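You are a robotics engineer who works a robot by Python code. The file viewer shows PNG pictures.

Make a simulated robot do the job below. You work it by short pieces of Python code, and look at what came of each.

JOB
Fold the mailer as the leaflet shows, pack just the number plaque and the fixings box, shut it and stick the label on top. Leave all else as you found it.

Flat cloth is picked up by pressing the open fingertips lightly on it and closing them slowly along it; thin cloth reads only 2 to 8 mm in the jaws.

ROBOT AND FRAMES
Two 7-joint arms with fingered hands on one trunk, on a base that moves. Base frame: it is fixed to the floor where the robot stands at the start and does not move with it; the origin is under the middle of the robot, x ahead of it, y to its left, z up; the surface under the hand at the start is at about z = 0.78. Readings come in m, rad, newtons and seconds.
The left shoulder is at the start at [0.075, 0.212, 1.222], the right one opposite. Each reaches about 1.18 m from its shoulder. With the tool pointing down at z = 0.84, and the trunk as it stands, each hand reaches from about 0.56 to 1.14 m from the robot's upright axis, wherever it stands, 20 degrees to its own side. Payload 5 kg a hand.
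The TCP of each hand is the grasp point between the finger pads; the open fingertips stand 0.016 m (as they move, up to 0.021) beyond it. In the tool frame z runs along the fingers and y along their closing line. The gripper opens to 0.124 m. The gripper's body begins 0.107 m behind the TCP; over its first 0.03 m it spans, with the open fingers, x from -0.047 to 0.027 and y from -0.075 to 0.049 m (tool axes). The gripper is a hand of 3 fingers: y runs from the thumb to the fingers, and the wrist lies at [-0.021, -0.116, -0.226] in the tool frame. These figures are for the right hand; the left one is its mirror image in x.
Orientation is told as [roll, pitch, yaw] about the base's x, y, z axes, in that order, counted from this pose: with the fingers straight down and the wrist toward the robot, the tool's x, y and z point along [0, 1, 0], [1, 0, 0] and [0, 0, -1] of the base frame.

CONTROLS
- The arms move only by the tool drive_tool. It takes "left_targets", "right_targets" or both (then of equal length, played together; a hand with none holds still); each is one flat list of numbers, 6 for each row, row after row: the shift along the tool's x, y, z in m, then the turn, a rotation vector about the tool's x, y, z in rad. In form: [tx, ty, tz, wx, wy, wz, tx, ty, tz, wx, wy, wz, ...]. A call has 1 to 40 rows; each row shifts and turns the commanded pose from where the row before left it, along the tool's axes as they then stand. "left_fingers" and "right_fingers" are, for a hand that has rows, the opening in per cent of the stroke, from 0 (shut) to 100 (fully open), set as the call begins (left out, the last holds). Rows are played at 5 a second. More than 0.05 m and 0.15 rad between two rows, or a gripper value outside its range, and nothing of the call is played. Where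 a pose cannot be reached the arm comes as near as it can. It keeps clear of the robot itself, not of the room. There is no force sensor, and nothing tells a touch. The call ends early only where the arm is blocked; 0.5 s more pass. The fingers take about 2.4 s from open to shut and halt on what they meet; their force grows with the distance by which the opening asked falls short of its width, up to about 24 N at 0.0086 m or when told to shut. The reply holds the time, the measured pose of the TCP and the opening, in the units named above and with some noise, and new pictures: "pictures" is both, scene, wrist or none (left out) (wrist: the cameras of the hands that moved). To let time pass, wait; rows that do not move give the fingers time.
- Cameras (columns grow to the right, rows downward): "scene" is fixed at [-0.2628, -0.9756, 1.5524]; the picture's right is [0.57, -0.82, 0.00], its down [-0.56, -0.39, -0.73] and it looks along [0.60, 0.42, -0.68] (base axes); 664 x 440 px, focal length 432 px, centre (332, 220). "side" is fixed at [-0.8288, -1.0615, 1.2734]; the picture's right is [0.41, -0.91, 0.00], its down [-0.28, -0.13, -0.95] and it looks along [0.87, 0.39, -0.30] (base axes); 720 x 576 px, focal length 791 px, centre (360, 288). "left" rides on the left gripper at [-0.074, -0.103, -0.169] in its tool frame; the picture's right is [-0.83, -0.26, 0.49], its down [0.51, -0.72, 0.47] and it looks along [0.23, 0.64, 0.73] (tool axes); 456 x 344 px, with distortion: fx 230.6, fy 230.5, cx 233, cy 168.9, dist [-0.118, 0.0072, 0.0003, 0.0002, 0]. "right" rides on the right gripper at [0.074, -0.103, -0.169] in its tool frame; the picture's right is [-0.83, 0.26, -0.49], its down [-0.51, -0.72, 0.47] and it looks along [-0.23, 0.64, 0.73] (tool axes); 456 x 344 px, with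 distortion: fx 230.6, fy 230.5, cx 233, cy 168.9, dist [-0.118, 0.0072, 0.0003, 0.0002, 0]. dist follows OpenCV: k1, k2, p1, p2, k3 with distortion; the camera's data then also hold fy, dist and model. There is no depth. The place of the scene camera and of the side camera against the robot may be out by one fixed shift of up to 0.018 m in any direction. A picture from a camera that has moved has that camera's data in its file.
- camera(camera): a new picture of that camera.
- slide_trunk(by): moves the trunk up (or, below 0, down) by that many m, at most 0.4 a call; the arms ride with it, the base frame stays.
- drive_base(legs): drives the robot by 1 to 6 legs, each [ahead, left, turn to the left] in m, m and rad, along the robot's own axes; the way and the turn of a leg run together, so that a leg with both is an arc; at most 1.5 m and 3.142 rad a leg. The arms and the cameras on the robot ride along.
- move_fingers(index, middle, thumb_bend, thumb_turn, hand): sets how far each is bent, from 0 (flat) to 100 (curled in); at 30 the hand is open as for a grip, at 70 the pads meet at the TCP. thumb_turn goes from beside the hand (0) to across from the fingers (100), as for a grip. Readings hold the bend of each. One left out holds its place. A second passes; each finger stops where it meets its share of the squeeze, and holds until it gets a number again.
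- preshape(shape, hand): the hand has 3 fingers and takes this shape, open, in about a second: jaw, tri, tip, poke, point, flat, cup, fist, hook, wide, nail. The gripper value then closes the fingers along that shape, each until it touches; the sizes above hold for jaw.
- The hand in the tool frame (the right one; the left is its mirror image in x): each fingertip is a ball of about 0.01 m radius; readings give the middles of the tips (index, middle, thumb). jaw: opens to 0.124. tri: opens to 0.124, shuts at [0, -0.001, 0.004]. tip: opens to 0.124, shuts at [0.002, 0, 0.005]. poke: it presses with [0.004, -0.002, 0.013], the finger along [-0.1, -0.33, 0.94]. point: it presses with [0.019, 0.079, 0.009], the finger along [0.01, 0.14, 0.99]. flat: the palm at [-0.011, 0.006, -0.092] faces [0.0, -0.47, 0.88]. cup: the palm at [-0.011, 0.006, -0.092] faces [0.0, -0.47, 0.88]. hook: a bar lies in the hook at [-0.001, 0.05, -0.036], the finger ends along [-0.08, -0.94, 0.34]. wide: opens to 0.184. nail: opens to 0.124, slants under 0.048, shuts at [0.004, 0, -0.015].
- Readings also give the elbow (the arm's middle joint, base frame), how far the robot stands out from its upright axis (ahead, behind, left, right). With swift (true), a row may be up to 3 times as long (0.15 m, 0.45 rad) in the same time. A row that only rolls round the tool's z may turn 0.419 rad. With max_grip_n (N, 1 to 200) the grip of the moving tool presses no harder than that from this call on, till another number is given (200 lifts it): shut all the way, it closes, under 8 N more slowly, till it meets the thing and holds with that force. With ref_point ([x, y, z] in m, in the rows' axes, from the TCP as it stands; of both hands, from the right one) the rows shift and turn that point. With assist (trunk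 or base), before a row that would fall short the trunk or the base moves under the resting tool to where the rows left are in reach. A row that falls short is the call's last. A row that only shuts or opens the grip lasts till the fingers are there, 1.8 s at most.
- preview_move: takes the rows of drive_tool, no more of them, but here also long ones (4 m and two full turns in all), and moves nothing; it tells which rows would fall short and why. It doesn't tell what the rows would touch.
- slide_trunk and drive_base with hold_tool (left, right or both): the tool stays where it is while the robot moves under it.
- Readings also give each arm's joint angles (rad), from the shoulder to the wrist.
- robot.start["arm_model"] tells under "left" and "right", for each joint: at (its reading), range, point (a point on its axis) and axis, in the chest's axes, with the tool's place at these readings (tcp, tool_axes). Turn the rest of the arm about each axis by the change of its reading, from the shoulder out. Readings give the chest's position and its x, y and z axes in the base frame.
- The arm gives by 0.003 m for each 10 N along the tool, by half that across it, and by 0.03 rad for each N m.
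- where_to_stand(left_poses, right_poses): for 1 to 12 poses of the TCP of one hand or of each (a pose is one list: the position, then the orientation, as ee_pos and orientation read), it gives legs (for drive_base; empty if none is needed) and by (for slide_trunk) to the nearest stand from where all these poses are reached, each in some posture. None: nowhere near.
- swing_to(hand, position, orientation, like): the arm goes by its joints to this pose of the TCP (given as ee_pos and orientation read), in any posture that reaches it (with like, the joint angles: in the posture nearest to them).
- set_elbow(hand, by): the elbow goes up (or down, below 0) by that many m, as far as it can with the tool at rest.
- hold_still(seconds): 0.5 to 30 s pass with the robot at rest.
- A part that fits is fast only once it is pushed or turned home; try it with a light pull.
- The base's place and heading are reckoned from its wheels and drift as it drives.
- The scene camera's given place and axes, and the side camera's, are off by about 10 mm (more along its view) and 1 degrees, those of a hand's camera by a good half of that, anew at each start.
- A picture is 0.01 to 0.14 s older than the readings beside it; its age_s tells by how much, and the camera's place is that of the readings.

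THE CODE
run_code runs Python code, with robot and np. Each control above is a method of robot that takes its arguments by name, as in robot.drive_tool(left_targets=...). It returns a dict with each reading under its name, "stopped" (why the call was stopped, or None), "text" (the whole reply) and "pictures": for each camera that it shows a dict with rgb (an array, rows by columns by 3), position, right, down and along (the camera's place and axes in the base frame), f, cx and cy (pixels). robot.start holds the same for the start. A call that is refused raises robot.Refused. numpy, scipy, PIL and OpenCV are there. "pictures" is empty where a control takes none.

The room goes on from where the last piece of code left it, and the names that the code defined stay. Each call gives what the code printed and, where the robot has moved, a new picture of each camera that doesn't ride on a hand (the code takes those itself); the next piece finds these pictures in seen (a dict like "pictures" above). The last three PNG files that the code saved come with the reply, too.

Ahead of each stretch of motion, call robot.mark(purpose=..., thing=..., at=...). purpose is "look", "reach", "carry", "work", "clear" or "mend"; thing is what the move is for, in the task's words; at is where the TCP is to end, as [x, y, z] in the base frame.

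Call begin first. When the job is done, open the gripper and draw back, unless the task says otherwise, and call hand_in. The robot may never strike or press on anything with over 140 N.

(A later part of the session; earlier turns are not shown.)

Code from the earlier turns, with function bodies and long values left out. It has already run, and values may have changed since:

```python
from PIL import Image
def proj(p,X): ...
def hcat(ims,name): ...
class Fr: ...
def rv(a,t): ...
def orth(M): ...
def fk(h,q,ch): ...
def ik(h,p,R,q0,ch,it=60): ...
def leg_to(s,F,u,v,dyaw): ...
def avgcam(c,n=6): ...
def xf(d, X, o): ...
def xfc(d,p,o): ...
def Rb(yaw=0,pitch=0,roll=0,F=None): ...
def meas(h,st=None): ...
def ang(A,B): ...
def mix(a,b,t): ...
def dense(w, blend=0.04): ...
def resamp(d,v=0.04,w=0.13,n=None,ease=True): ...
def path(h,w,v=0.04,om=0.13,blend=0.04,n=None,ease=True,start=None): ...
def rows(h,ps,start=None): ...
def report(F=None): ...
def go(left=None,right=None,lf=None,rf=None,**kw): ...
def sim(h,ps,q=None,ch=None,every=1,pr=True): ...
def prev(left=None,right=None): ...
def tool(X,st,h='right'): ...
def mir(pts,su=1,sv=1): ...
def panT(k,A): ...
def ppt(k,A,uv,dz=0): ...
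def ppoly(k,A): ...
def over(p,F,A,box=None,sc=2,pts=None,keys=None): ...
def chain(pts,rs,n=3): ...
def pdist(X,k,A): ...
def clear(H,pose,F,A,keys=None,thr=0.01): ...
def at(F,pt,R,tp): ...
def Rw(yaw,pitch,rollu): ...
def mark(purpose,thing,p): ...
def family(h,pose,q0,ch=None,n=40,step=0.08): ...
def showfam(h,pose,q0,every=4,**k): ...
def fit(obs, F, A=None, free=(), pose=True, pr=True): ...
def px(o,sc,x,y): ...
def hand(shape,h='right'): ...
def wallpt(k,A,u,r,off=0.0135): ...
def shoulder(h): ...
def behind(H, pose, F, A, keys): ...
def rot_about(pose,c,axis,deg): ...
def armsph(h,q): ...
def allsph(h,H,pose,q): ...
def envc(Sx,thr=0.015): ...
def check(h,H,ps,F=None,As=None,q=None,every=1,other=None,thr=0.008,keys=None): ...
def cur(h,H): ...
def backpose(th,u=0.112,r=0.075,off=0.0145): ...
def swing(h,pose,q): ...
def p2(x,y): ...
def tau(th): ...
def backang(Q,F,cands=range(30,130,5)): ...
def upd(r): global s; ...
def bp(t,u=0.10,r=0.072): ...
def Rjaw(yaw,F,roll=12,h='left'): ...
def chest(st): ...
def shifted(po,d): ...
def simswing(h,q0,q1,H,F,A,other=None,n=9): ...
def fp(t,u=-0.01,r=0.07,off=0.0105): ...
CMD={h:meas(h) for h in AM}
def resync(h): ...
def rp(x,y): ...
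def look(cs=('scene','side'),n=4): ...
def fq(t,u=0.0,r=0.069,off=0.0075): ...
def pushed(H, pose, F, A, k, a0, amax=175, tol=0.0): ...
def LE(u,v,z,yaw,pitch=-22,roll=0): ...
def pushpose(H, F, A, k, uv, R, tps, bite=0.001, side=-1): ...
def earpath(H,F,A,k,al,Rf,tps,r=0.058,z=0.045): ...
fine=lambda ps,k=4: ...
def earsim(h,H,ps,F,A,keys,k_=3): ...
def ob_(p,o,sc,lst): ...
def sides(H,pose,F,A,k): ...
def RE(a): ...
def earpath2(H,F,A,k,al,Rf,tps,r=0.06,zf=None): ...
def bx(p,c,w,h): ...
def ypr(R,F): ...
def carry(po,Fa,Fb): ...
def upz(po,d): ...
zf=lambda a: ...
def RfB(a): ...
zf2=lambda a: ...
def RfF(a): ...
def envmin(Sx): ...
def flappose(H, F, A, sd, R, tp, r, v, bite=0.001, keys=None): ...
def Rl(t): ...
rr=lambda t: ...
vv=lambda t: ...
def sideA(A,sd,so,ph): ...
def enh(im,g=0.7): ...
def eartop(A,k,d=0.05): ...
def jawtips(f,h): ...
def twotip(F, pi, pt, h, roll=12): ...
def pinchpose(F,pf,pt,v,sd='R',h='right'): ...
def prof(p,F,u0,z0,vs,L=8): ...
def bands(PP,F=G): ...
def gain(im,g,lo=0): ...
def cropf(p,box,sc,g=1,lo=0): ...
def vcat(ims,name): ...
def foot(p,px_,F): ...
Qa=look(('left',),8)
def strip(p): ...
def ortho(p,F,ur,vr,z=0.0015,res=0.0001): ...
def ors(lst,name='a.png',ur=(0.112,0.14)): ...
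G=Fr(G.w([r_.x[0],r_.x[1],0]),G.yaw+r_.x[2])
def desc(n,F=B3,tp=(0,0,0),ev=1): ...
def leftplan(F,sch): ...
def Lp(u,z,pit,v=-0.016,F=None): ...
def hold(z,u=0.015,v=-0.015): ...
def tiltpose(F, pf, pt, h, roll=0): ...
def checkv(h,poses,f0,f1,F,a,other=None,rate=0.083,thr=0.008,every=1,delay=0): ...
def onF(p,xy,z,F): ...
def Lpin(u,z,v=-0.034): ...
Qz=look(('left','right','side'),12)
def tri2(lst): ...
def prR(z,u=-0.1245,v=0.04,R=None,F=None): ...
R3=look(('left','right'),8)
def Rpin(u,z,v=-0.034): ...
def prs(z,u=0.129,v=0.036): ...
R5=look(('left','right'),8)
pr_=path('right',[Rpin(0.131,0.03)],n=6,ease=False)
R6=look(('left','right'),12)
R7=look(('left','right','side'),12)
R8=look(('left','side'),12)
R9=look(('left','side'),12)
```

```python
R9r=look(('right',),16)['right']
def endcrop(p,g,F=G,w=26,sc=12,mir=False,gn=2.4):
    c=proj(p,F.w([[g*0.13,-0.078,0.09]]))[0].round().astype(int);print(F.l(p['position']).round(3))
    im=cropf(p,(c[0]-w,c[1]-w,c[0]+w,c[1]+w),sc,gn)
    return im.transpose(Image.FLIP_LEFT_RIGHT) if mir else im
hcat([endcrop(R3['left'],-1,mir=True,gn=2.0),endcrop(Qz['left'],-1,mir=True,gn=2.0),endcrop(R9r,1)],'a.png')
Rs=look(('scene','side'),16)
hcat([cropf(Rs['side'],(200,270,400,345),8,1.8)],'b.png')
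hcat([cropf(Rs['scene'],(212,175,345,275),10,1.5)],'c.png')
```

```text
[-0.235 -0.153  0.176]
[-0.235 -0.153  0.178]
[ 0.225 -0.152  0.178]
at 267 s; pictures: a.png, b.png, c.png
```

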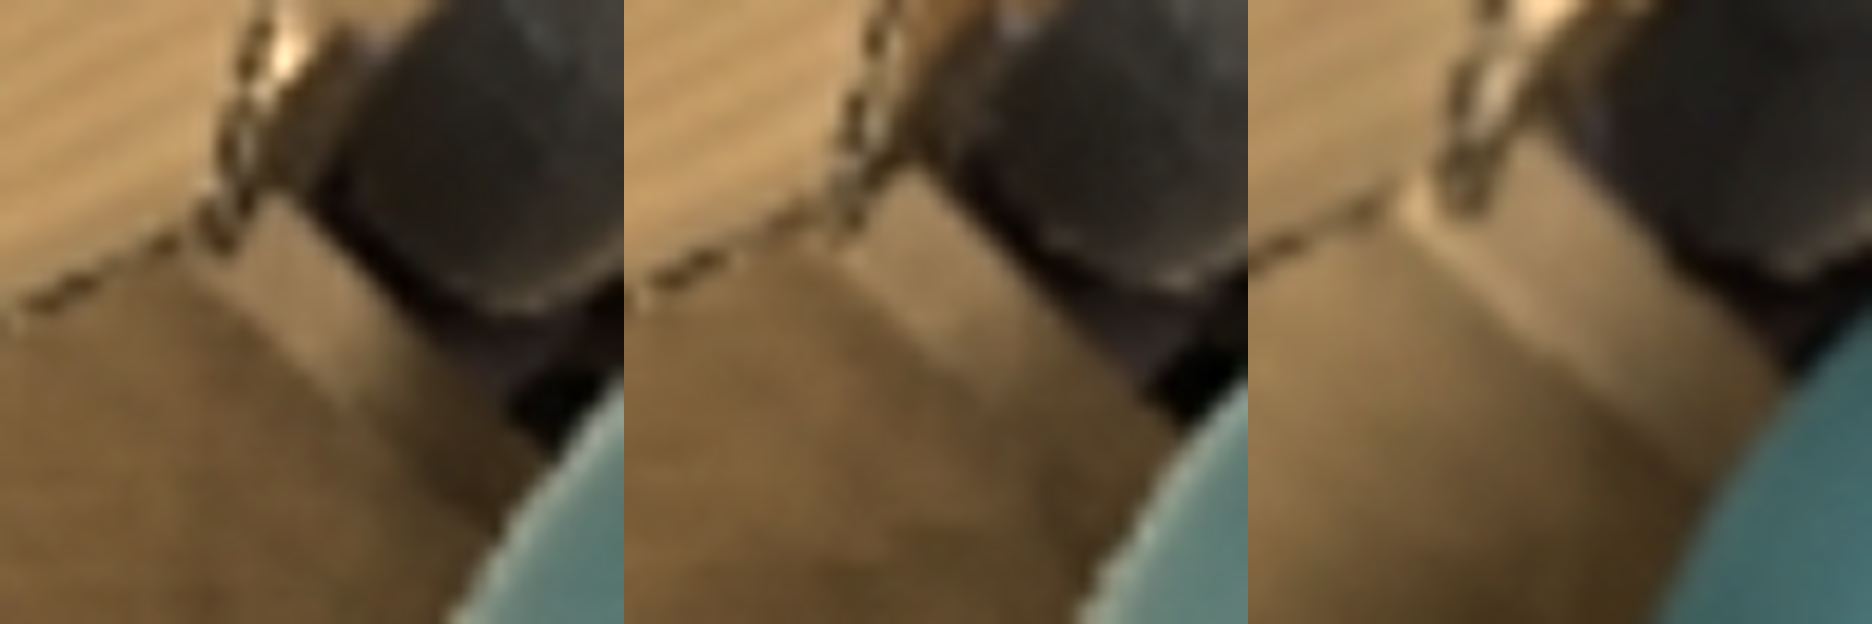

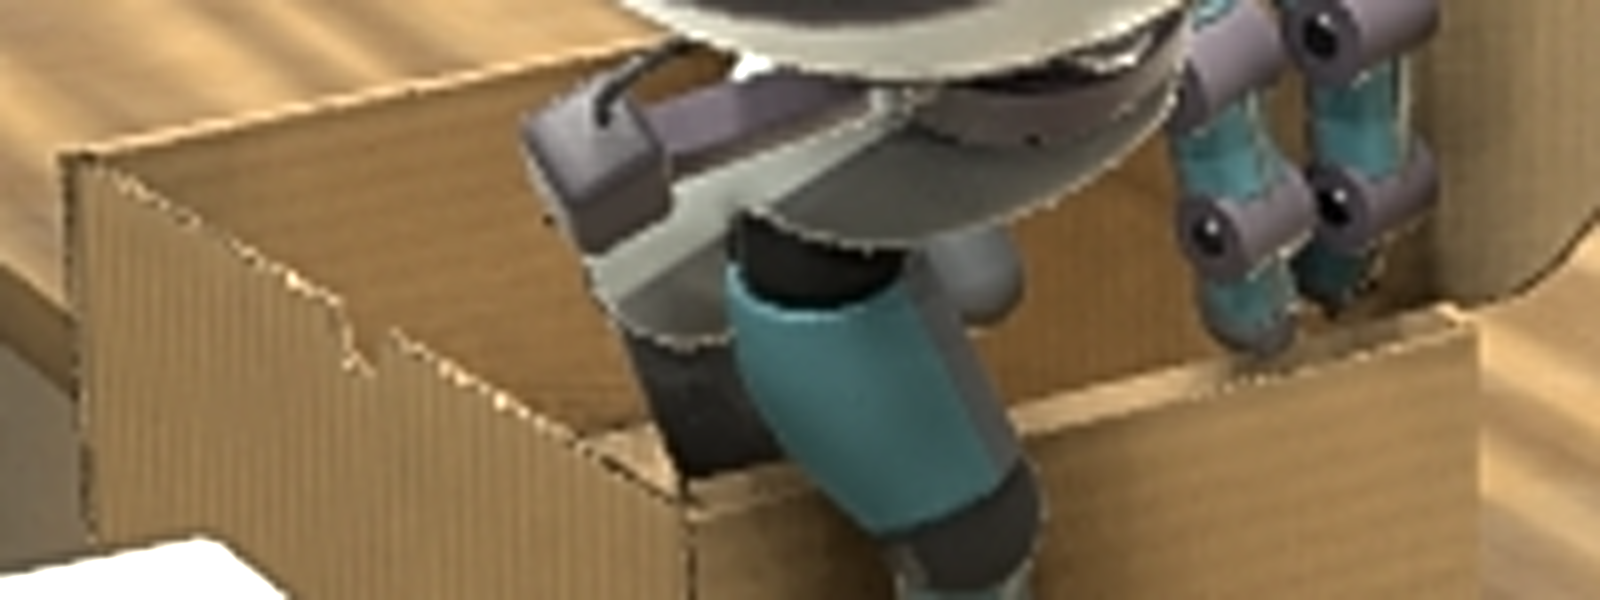

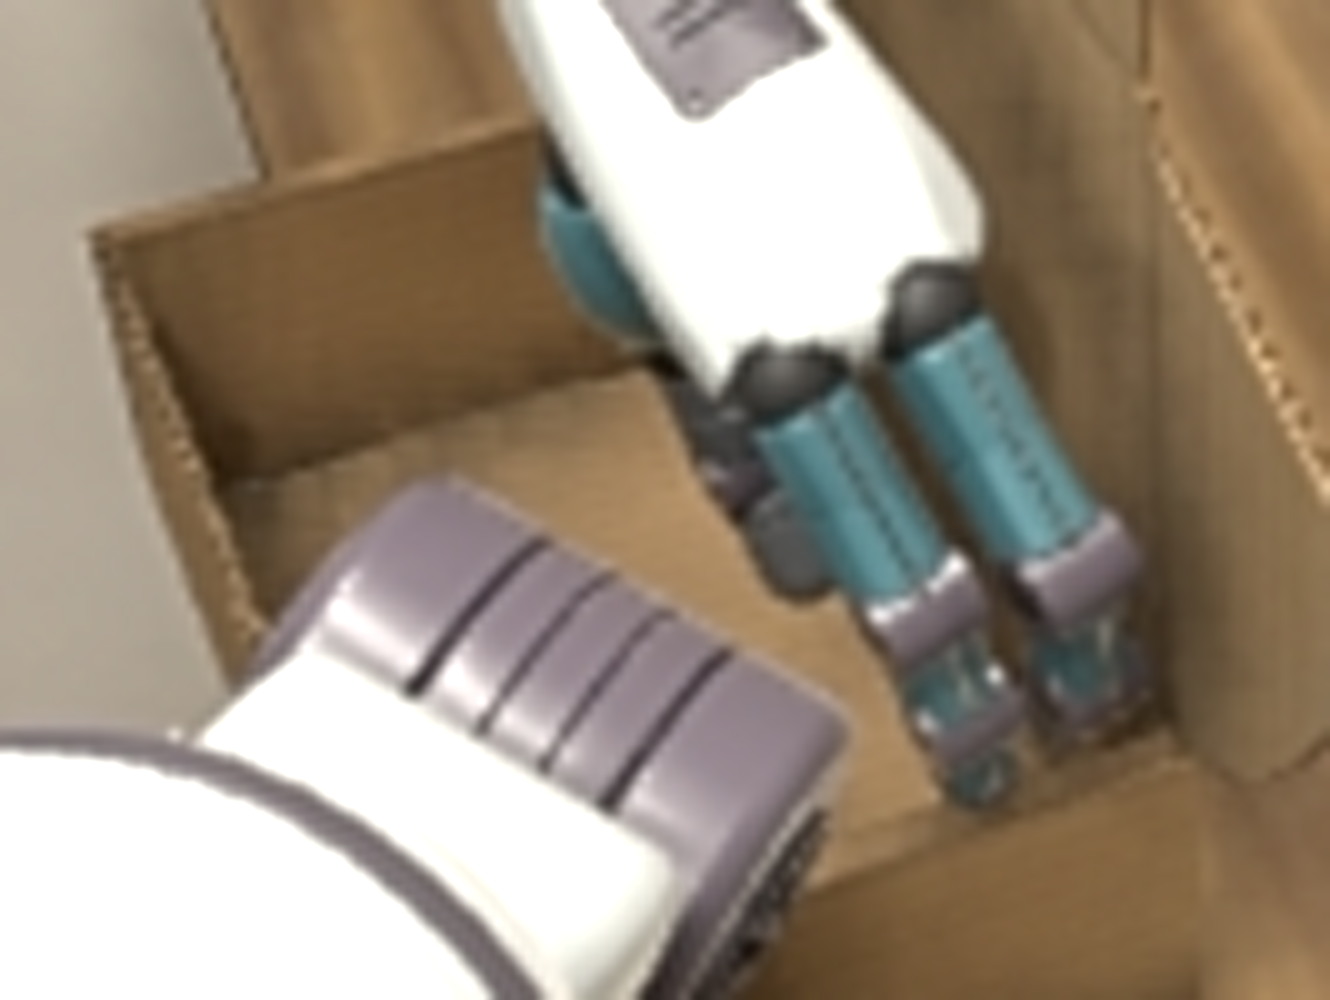

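```python
ims=[endcrop(R9r,1)];im2=[]
for z,u,f_ in ((0.088,0.1265,10),(0.082,0.1255,None)):
    pl=path('left',[prs(z,u)],n=4)
    mark('work','right inner wall of the mailer',pl[-1][0])
    go(left=pl,right=[CMD['right']]*4,rf=f_)
    report(G);Ra=look(('left','side','right'),12);strip(Ra['side'])
    ims.append(endcrop(Ra['right'],1));im2.append(cropf(Ra['left'],(190,140,370,235),6,2.8))
hcat(ims,'a.png');vcat(im2,'b.png')
```

```text
[ 0.225 -0.152  0.178]
left tcp [0.0802 0.034  0.0975] err [-1.9 -2.2 13.2] rot [ 0.005 -0.035 -0.001] w 0.069 elbow [-0.13 -0.53  0.19] q [1.22, 0.166, -0.714, 1.326, 1.18, -1.15, -0.85]
   tips [[0.1249, 0.0344, 0.1028], [0.1207, 0.0577, 0.1048], [0.0383, 0.0275, 0.0819]] [47.0, 48.0, 48.0, 100.0]
right tcp [ 0.13   -0.0367  0.035 ] err [-0.9 -1.6  1.2] rot [-0.001  0.002  0.002] w 0.0109 elbow [ 0.7  -0.47  0.43] q [1.787, 0.918, -1.808, 1.681, 1.773, -0.572, -1.023]
   tips [[0.1168, -0.0431, 0.0276], [0.116, -0.0207, 0.0342], [0.1464, -0.0363, 0.0323]] [68.0, 67.0, 66.0, 100.0]
top 316.66 bottom 320.53 width 3.88
[ 0.225 -0.152  0.178]
left tcp [0.0801 0.0355 0.0953] err [-0.9 -0.8 17. ] rot [ 0.007 -0.048 -0.001] w 0.0694 elbow [-0.14 -0.53  0.18] q [1.213, 0.168, -0.707, 1.326, 1.189, -1.143, -0.862]
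   tips [[0.1262, 0.0344, 0.1012], [0.1206, 0.0592, 0.1032], [0.0384, 0.029, 0.0792]] [47.0, 48.0, 48.0, 100.0]
right tcp [ 0.1299 -0.0364  0.0351] err [-0.9 -1.3  1.3] rot [0.001 0.002 0.003] w 0.0132 elbow [ 0.7  -0.47  0.43] q [1.787, 0.916, -1.806, 1.679, 1.773, -0.574, -1.025]
   tips [[0.1172, -0.0422, 0.0287], [0.116, -0.0205, 0.0343], [0.1449, -0.0365, 0.0337]] [69.0, 67.0, 65.0, 100.0]
top 316.87 bottom 320.69 width 3.82
[ 0.225 -0.152  0.178]
at 270 s; pictures: scene, side, a.png, b.png
```

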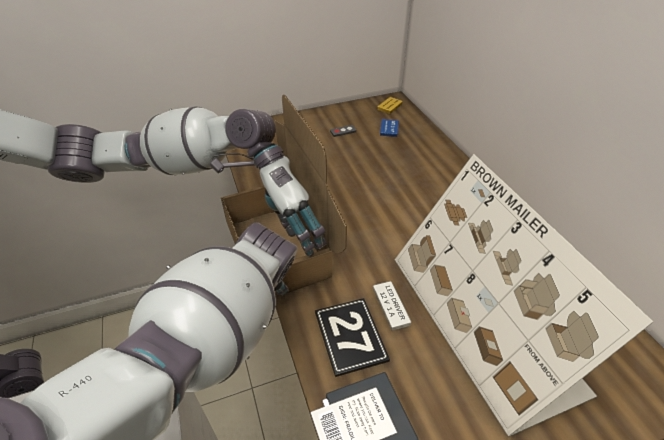

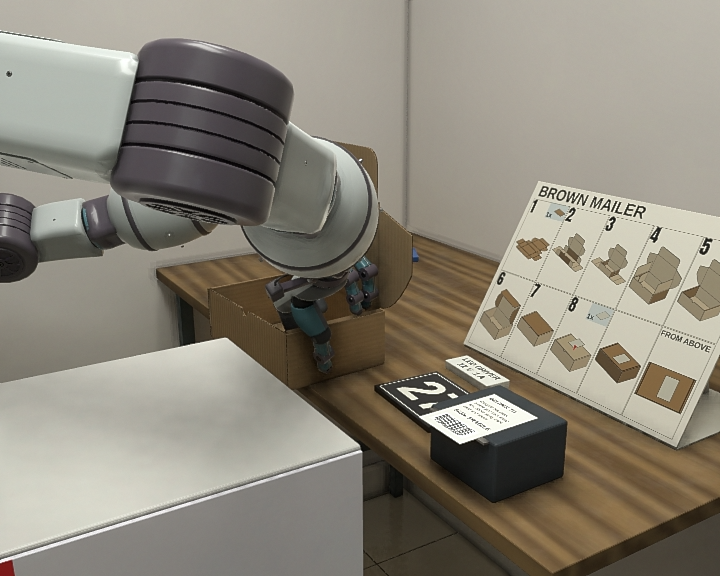

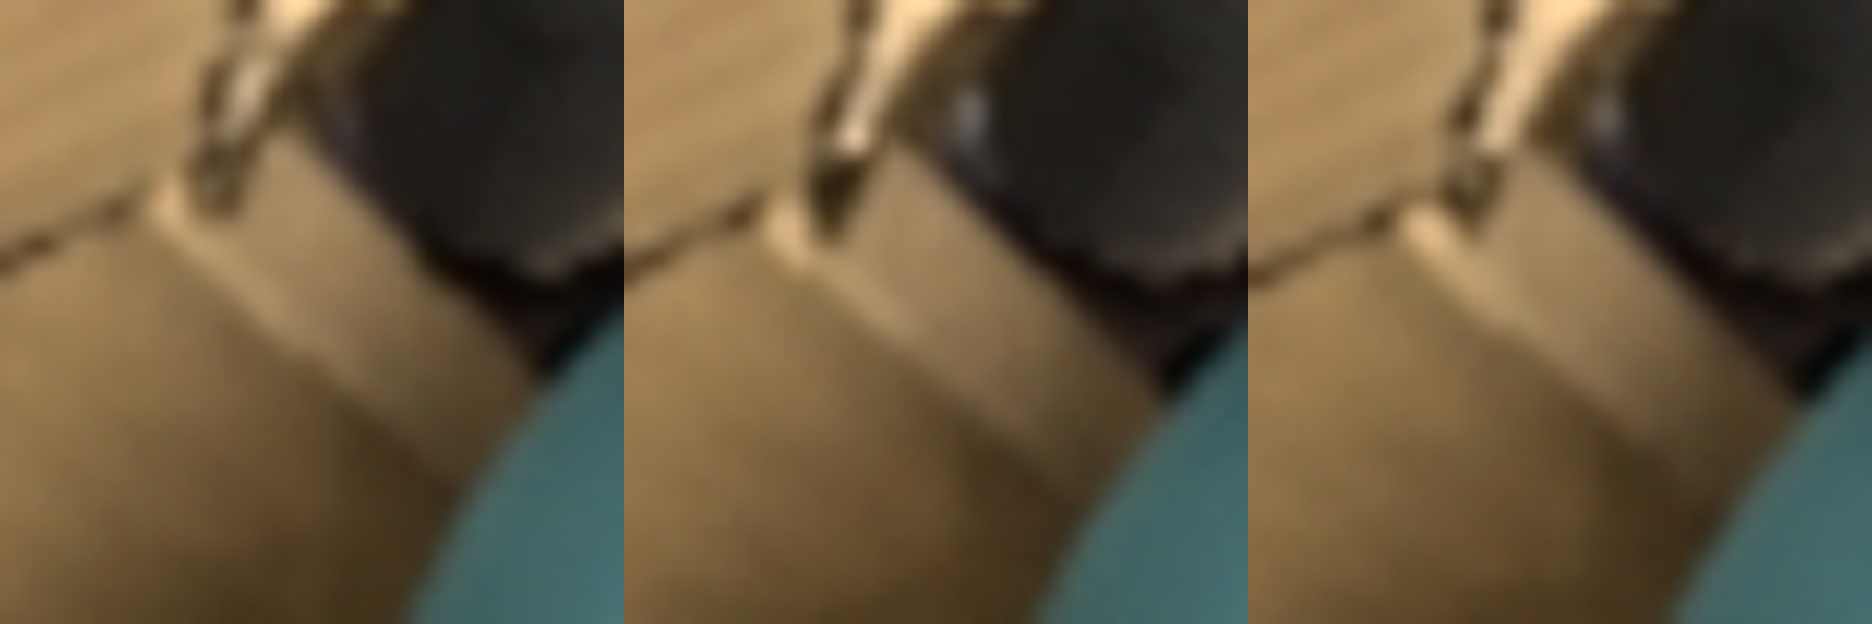

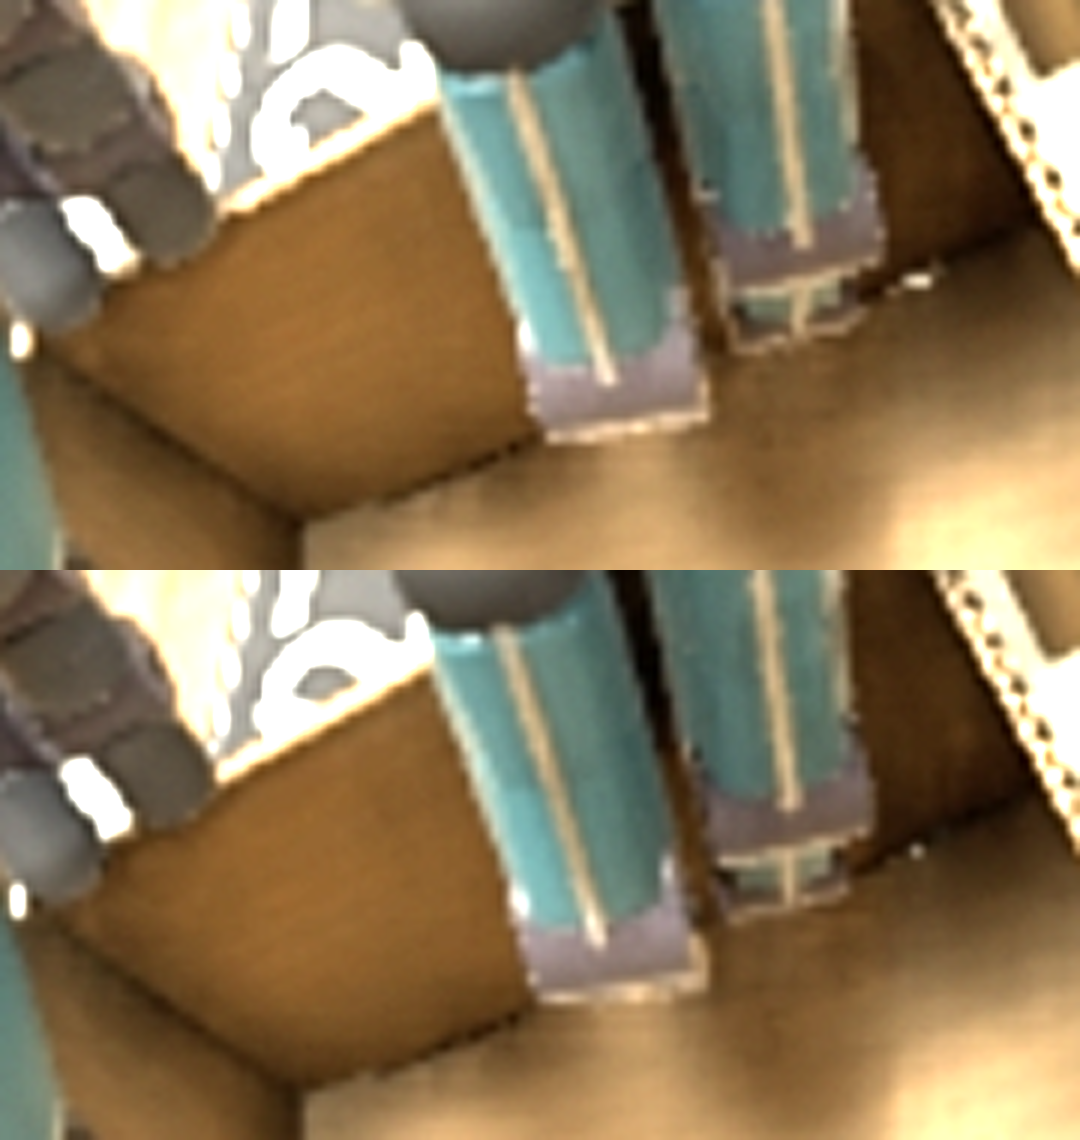

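```python
mark('mend','right inner wall of the mailer',prs(0.104,0.127)[0])
go(left=path('left',[prs(0.104,0.1275)],n=5),right=[CMD['right']]*7,rf=13.5)
report(G);Rb1=look(('left','side'),12);strip(Rb1['side'])
ors([(R6['left'],G),(R8['left'],G),(Ra['left'],G),(Rb1['left'],G)],'b.png')
hcat([cropf(Rb1['left'],(190,140,370,235),7,2.8)],'a.png')
```

```text
left tcp [0.0814 0.0349 0.101 ] err [-1.7 -1.3  0.7] rot [-0.     0.    -0.001] w 0.0669 elbow [-0.13 -0.52  0.19] q [1.237, 0.166, -0.726, 1.335, 1.157, -1.178, -0.822]
   tips [[0.1255, 0.0337, 0.1042], [0.1222, 0.0586, 0.1068], [0.0389, 0.0284, 0.087]] [48.0, 48.0, 48.0, 100.0]
right tcp [ 0.1297 -0.0362  0.0343] err [-1.2 -1.1  0.5] rot [-0.001  0.002  0.002] w 0.0164 elbow [ 0.7  -0.47  0.43] q [1.789, 0.918, -1.808, 1.684, 1.766, -0.572, -1.016]
   tips [[0.1141, -0.0436, 0.0287], [0.1132, -0.0199, 0.0333], [0.1461, -0.0354, 0.0314]] [67.0, 65.0, 65.0, 100.0]
top 316.49 bottom 320.37 width 3.88
at 272 s; pictures: scene, side, b.png, a.png
```

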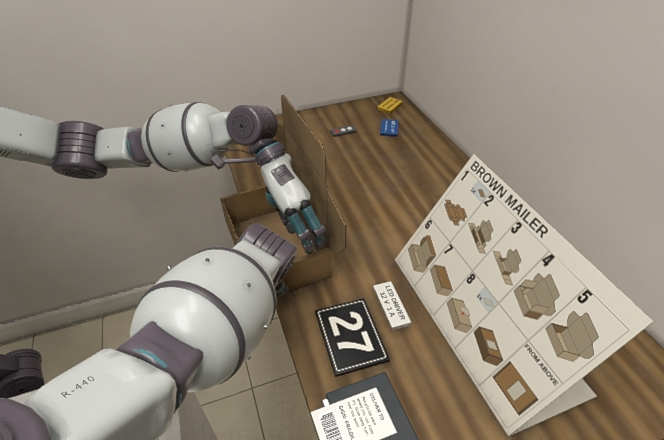

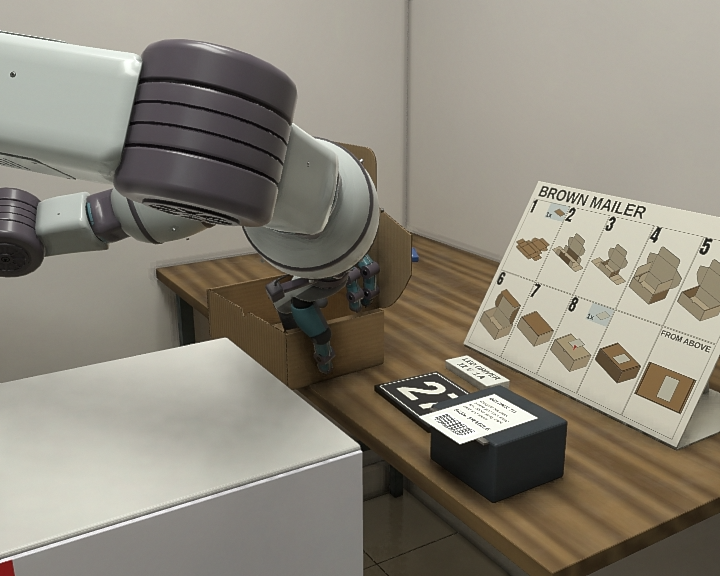

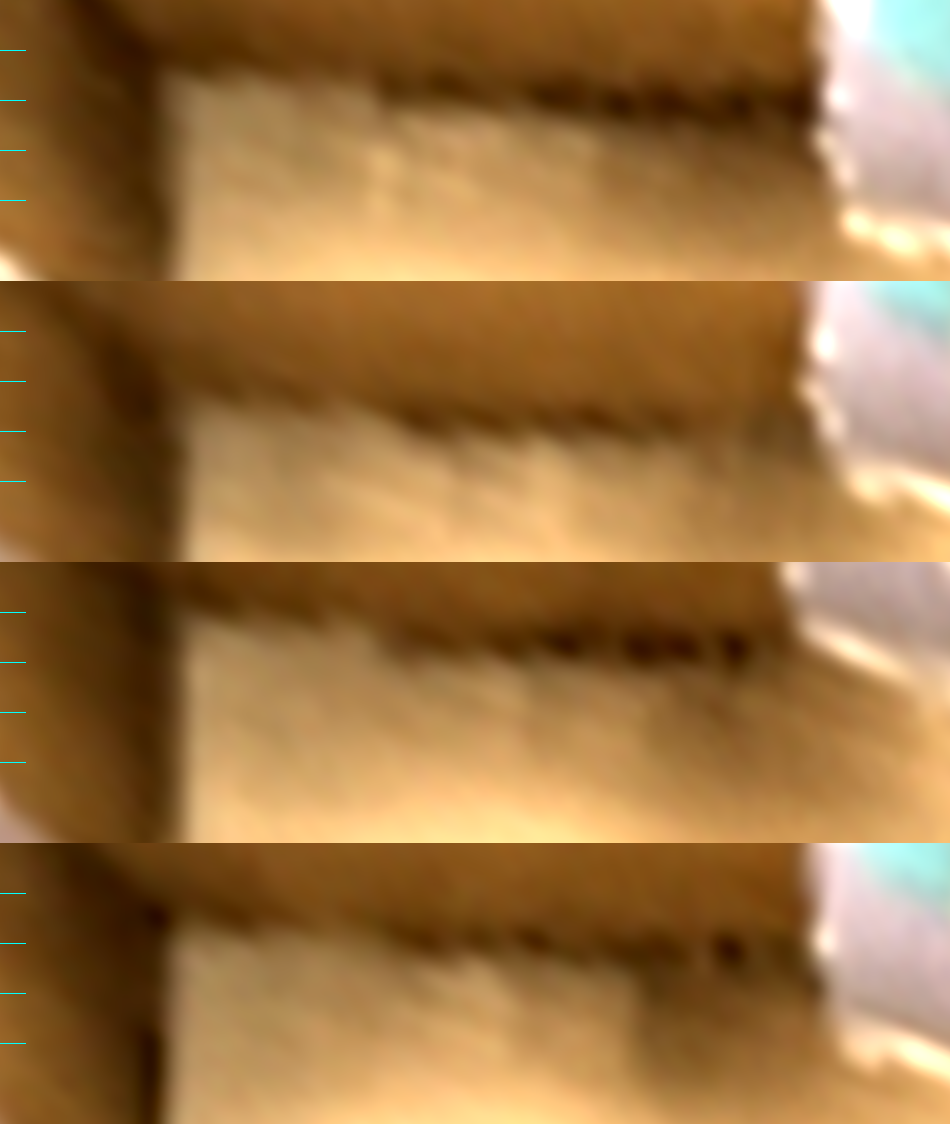

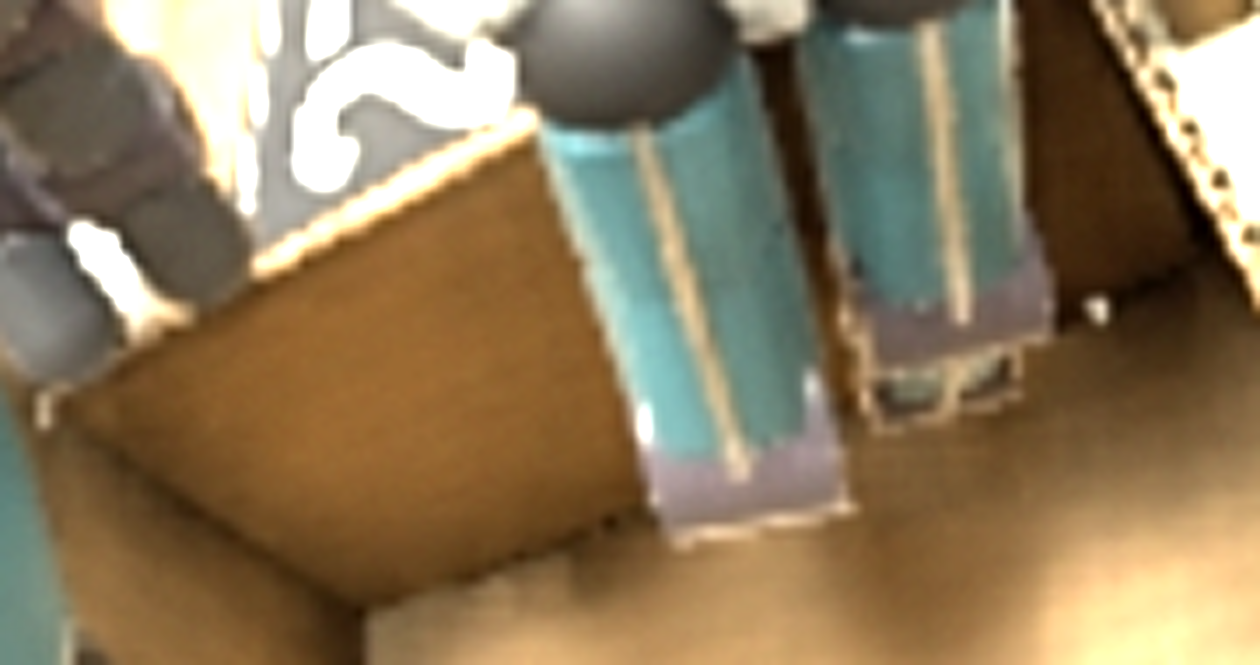

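```python
mark('work','right inner wall of the mailer',prs(0.088,0.1265)[0])
go(left=path('left',[prs(0.088,0.1265)],n=5))
report(G);Rb2=look(('left','side','right'),12);strip(Rb2['side'])
ors([(Ra['left'],G),(Rb1['left'],G),(Rb2['left'],G)],'b.png')
hcat([cropf(Rb2['left'],(190,140,370,235),7,2.8),endcrop(Rb2['right'],1)],'a.png')
```

```text
left tcp [0.0831 0.0347 0.0948] err [ 1.  -1.5 10.5] rot [ 0.003 -0.023 -0.004] w 0.0696 elbow [-0.14 -0.53  0.19] q [1.222, 0.164, -0.717, 1.325, 1.173, -1.157, -0.85]
   tips [[0.1297, 0.0358, 0.0997], [0.1238, 0.0583, 0.1016], [0.041, 0.0283, 0.0797]] [46.0, 48.0, 48.0, 100.0]
right tcp [ 0.1295 -0.0374  0.0345] err [-1.4 -2.3  0.7] rot [-0.001  0.002  0.002] w 0.016 elbow [ 0.7  -0.47  0.43] q [1.787, 0.918, -1.808, 1.682, 1.768, -0.572, -1.018]
   tips [[0.1127, -0.044, 0.0266], [0.112, -0.0218, 0.034], [0.1482, -0.0362, 0.0308]] [65.0, 65.0, 65.0, 100.0]
top 316.74 bottom 320.54 width 3.80
[ 0.225 -0.153  0.177]
at 274 s; pictures: scene, side, b.png, a.png
```

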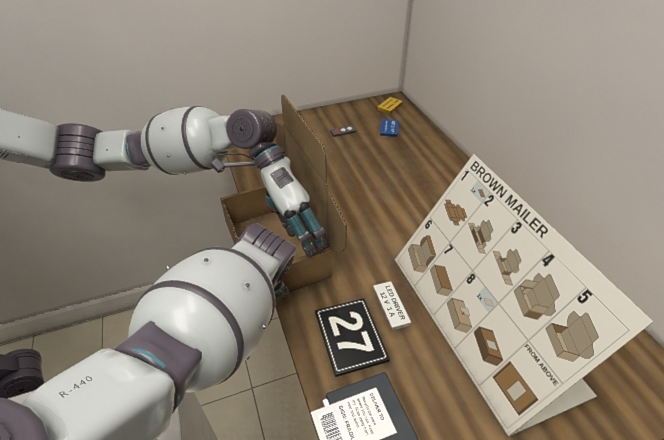

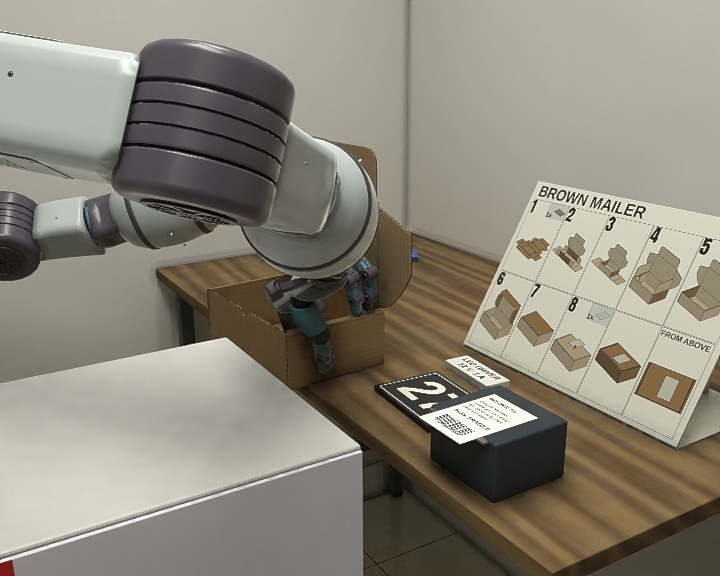

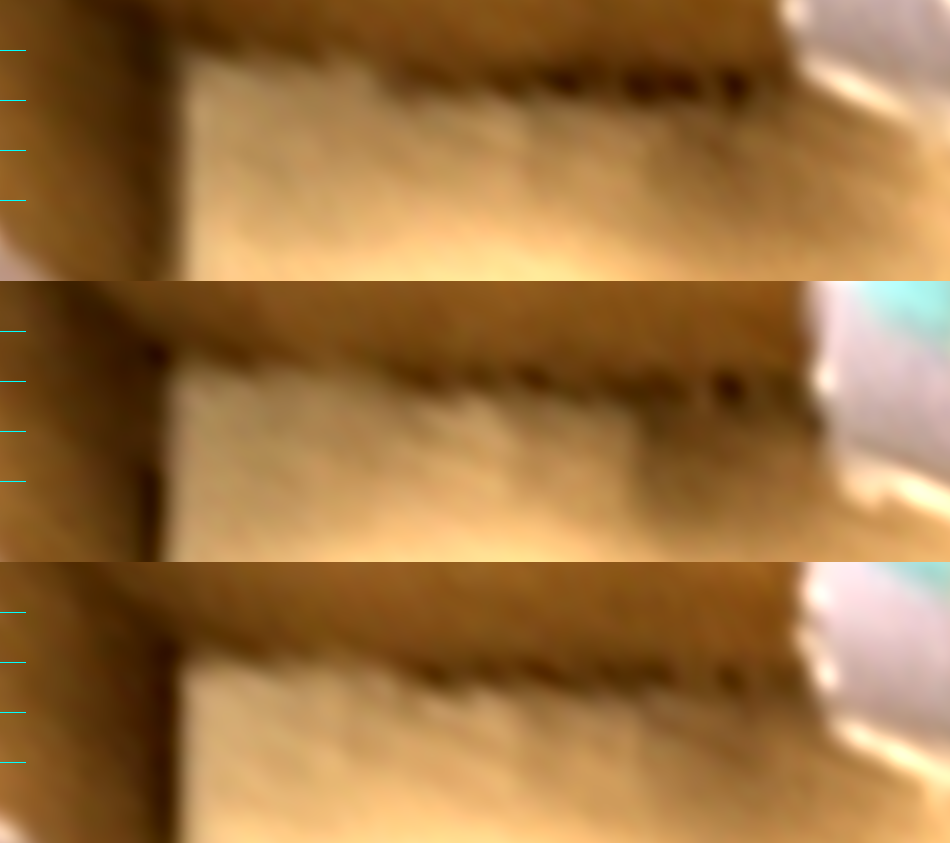

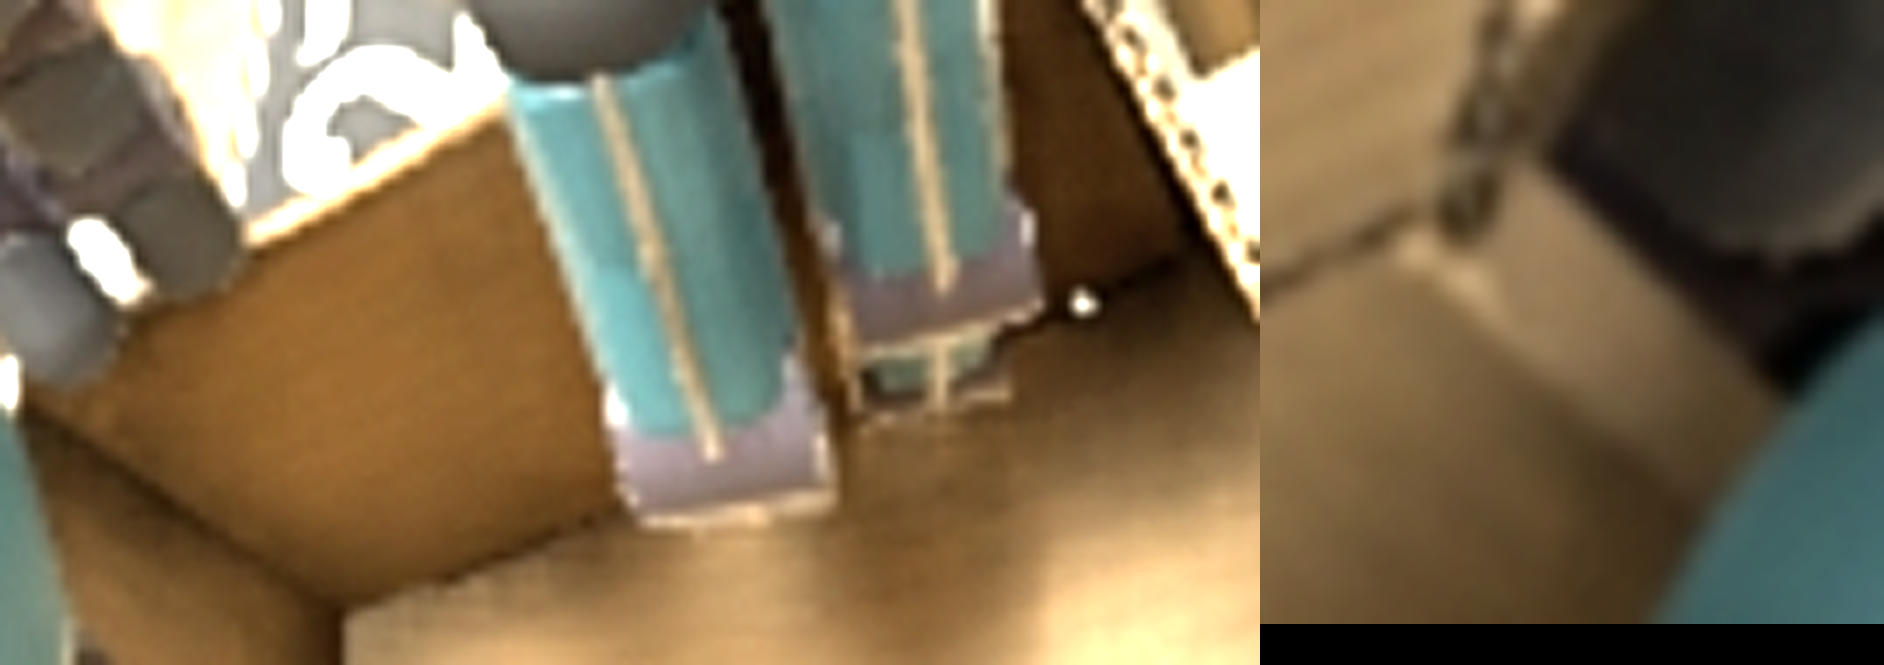

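```python
upd(robot.hold_still(seconds=8))
mark('clear','right inner wall of the mailer',prs(0.112,0.128)[0])
go(left=path('left',[prs(0.101,0.129),prs(0.112,0.129)],n=6,blend=0.002))
Rb3=look(('left','side'),12);strip(Rb3['side'])
go(right=path('right',[Rpin(0.121,0.03)],n=6),rf=46)
report(G);Rb4=look(('left','side','right'),12);strip(Rb4['side'])
ors([(Rb1['left'],G),(Rb3['left'],G),(Rb4['left'],G)],'b.png')
vcat([cropf(x['left'],(190,150,370,255),6,2.8) for x in (Rb3,Rb4)],'a.png')
```

```text
top 316.17 bottom 319.75 width 3.57
left tcp [0.0828 0.0354 0.1092] err [-1.7 -0.9  0.9] rot [ 0.001  0.002 -0.004] w 0.0679 elbow [-0.14 -0.52  0.2 ] q [1.244, 0.164, -0.726, 1.342, 1.154, -1.187, -0.81]
   tips [[0.1265, 0.0347, 0.1122], [0.1237, 0.059, 0.1149], [0.0404, 0.029, 0.0952]] [48.0, 48.0, 48.0, 100.0]
right tcp [ 0.1207 -0.0363  0.0332] err [-0.2 -1.2 -0.6] rot [-0.001  0.002  0.002] w 0.0546 elbow [ 0.7  -0.47  0.42] q [1.789, 0.906, -1.81, 1.689, 1.744, -0.567, -0.984]
   tips [[0.0828, -0.0425, 0.0246], [0.0825, -0.0191, 0.0321], [0.1592, -0.0368, 0.0296]] [51.0, 52.0, 54.0, 100.0]
top 316.16 bottom 319.71 width 3.55
at 285 s; pictures: scene, side, b.png, a.png
```

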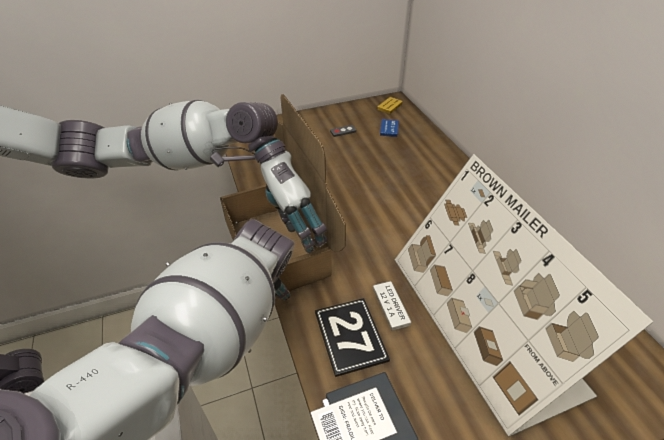

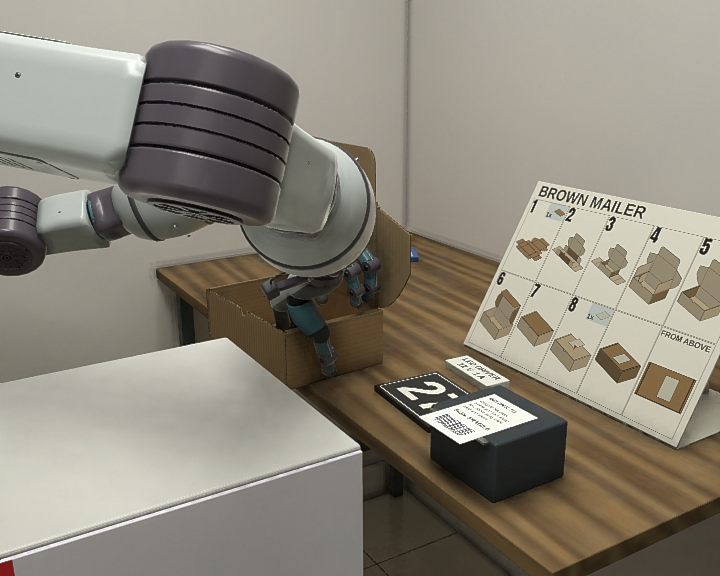

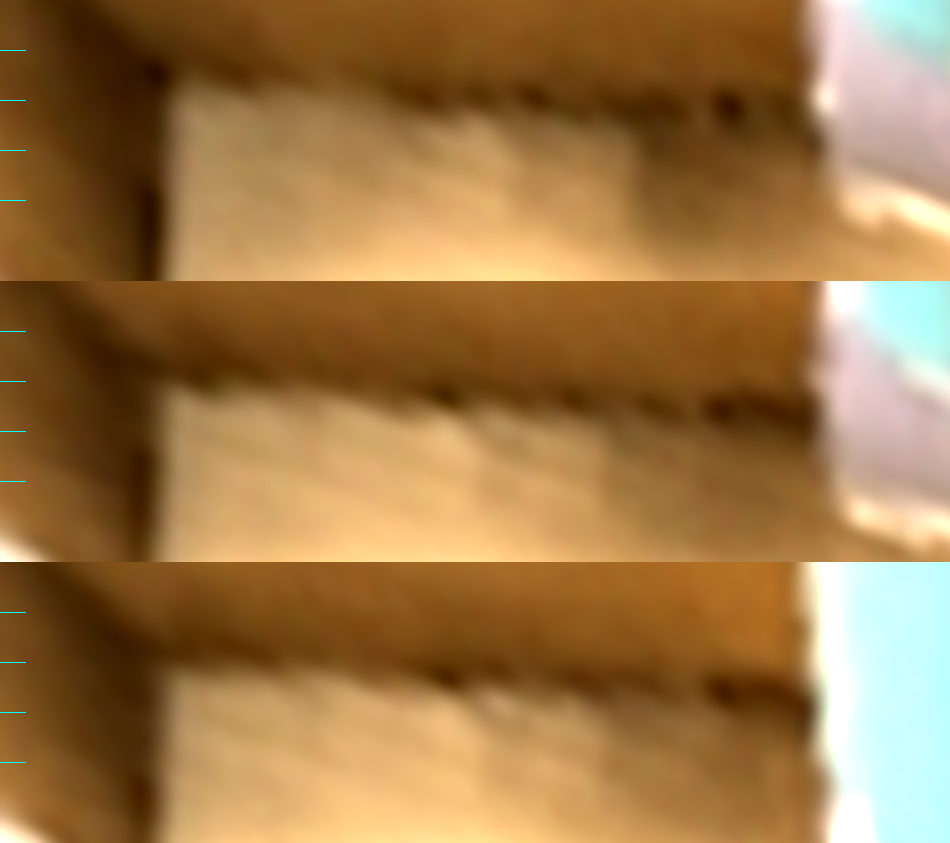

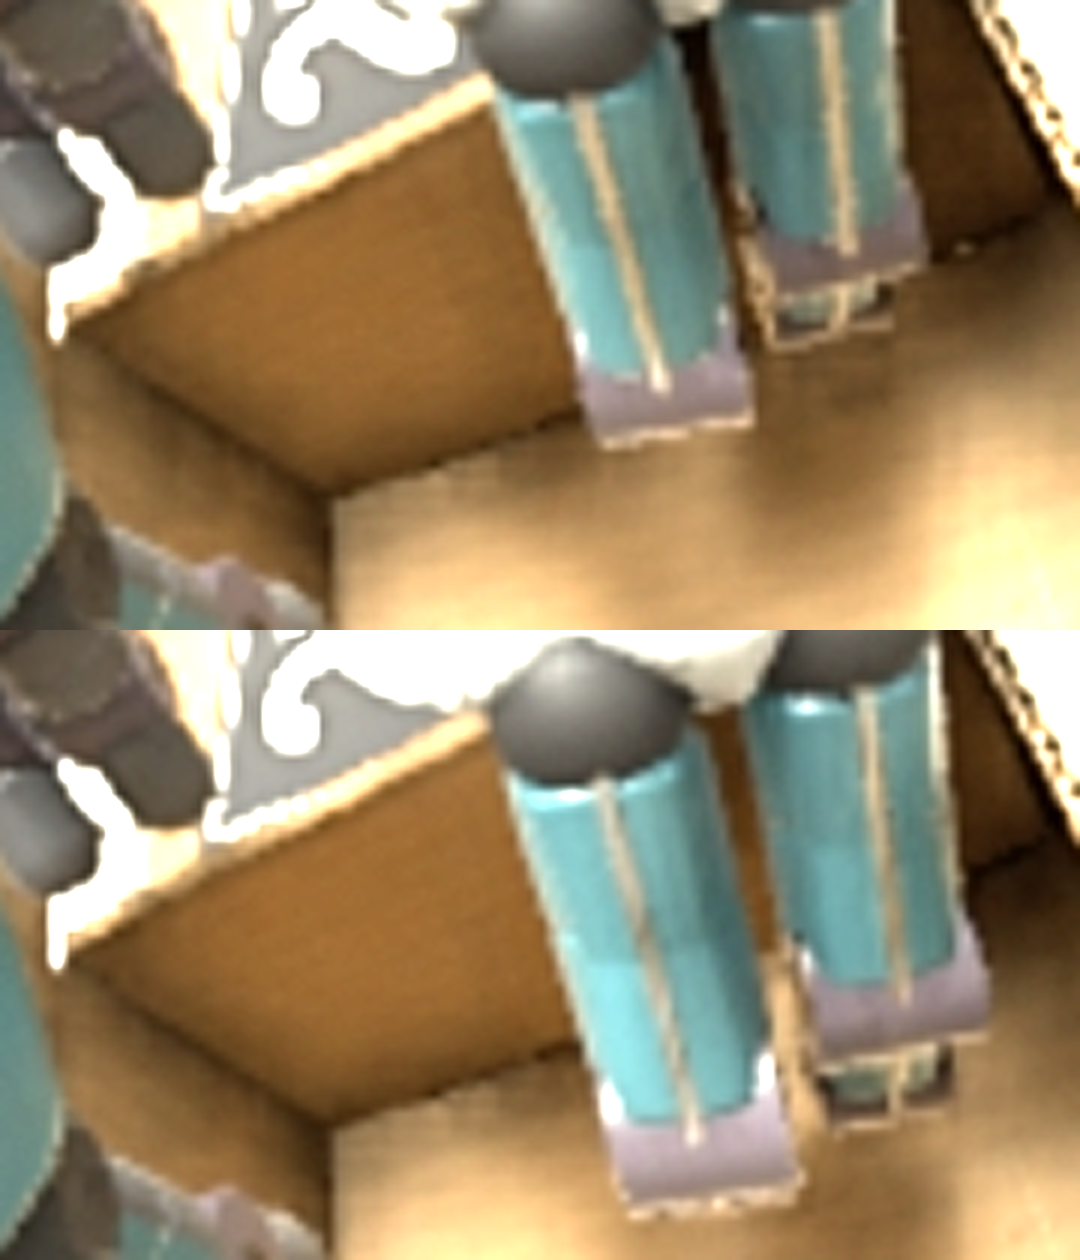

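```python
Rc=look(('scene','side','right','left'),16)
hcat([cropf(Rc['scene'],(305,290,400,385),9,1.6),cropf(Rc['side'],(365,355,485,430),8,2.0)],'a.png')
hcat([cropf(Rc['right'],(150,230,400,344),6,1.8)],'b.png')
hcat([cropf(Rc['side'],(195,270,425,410),6,1.5)],'c.png')
```

```text
at 285 s; pictures: a.png, b.png, c.png
```

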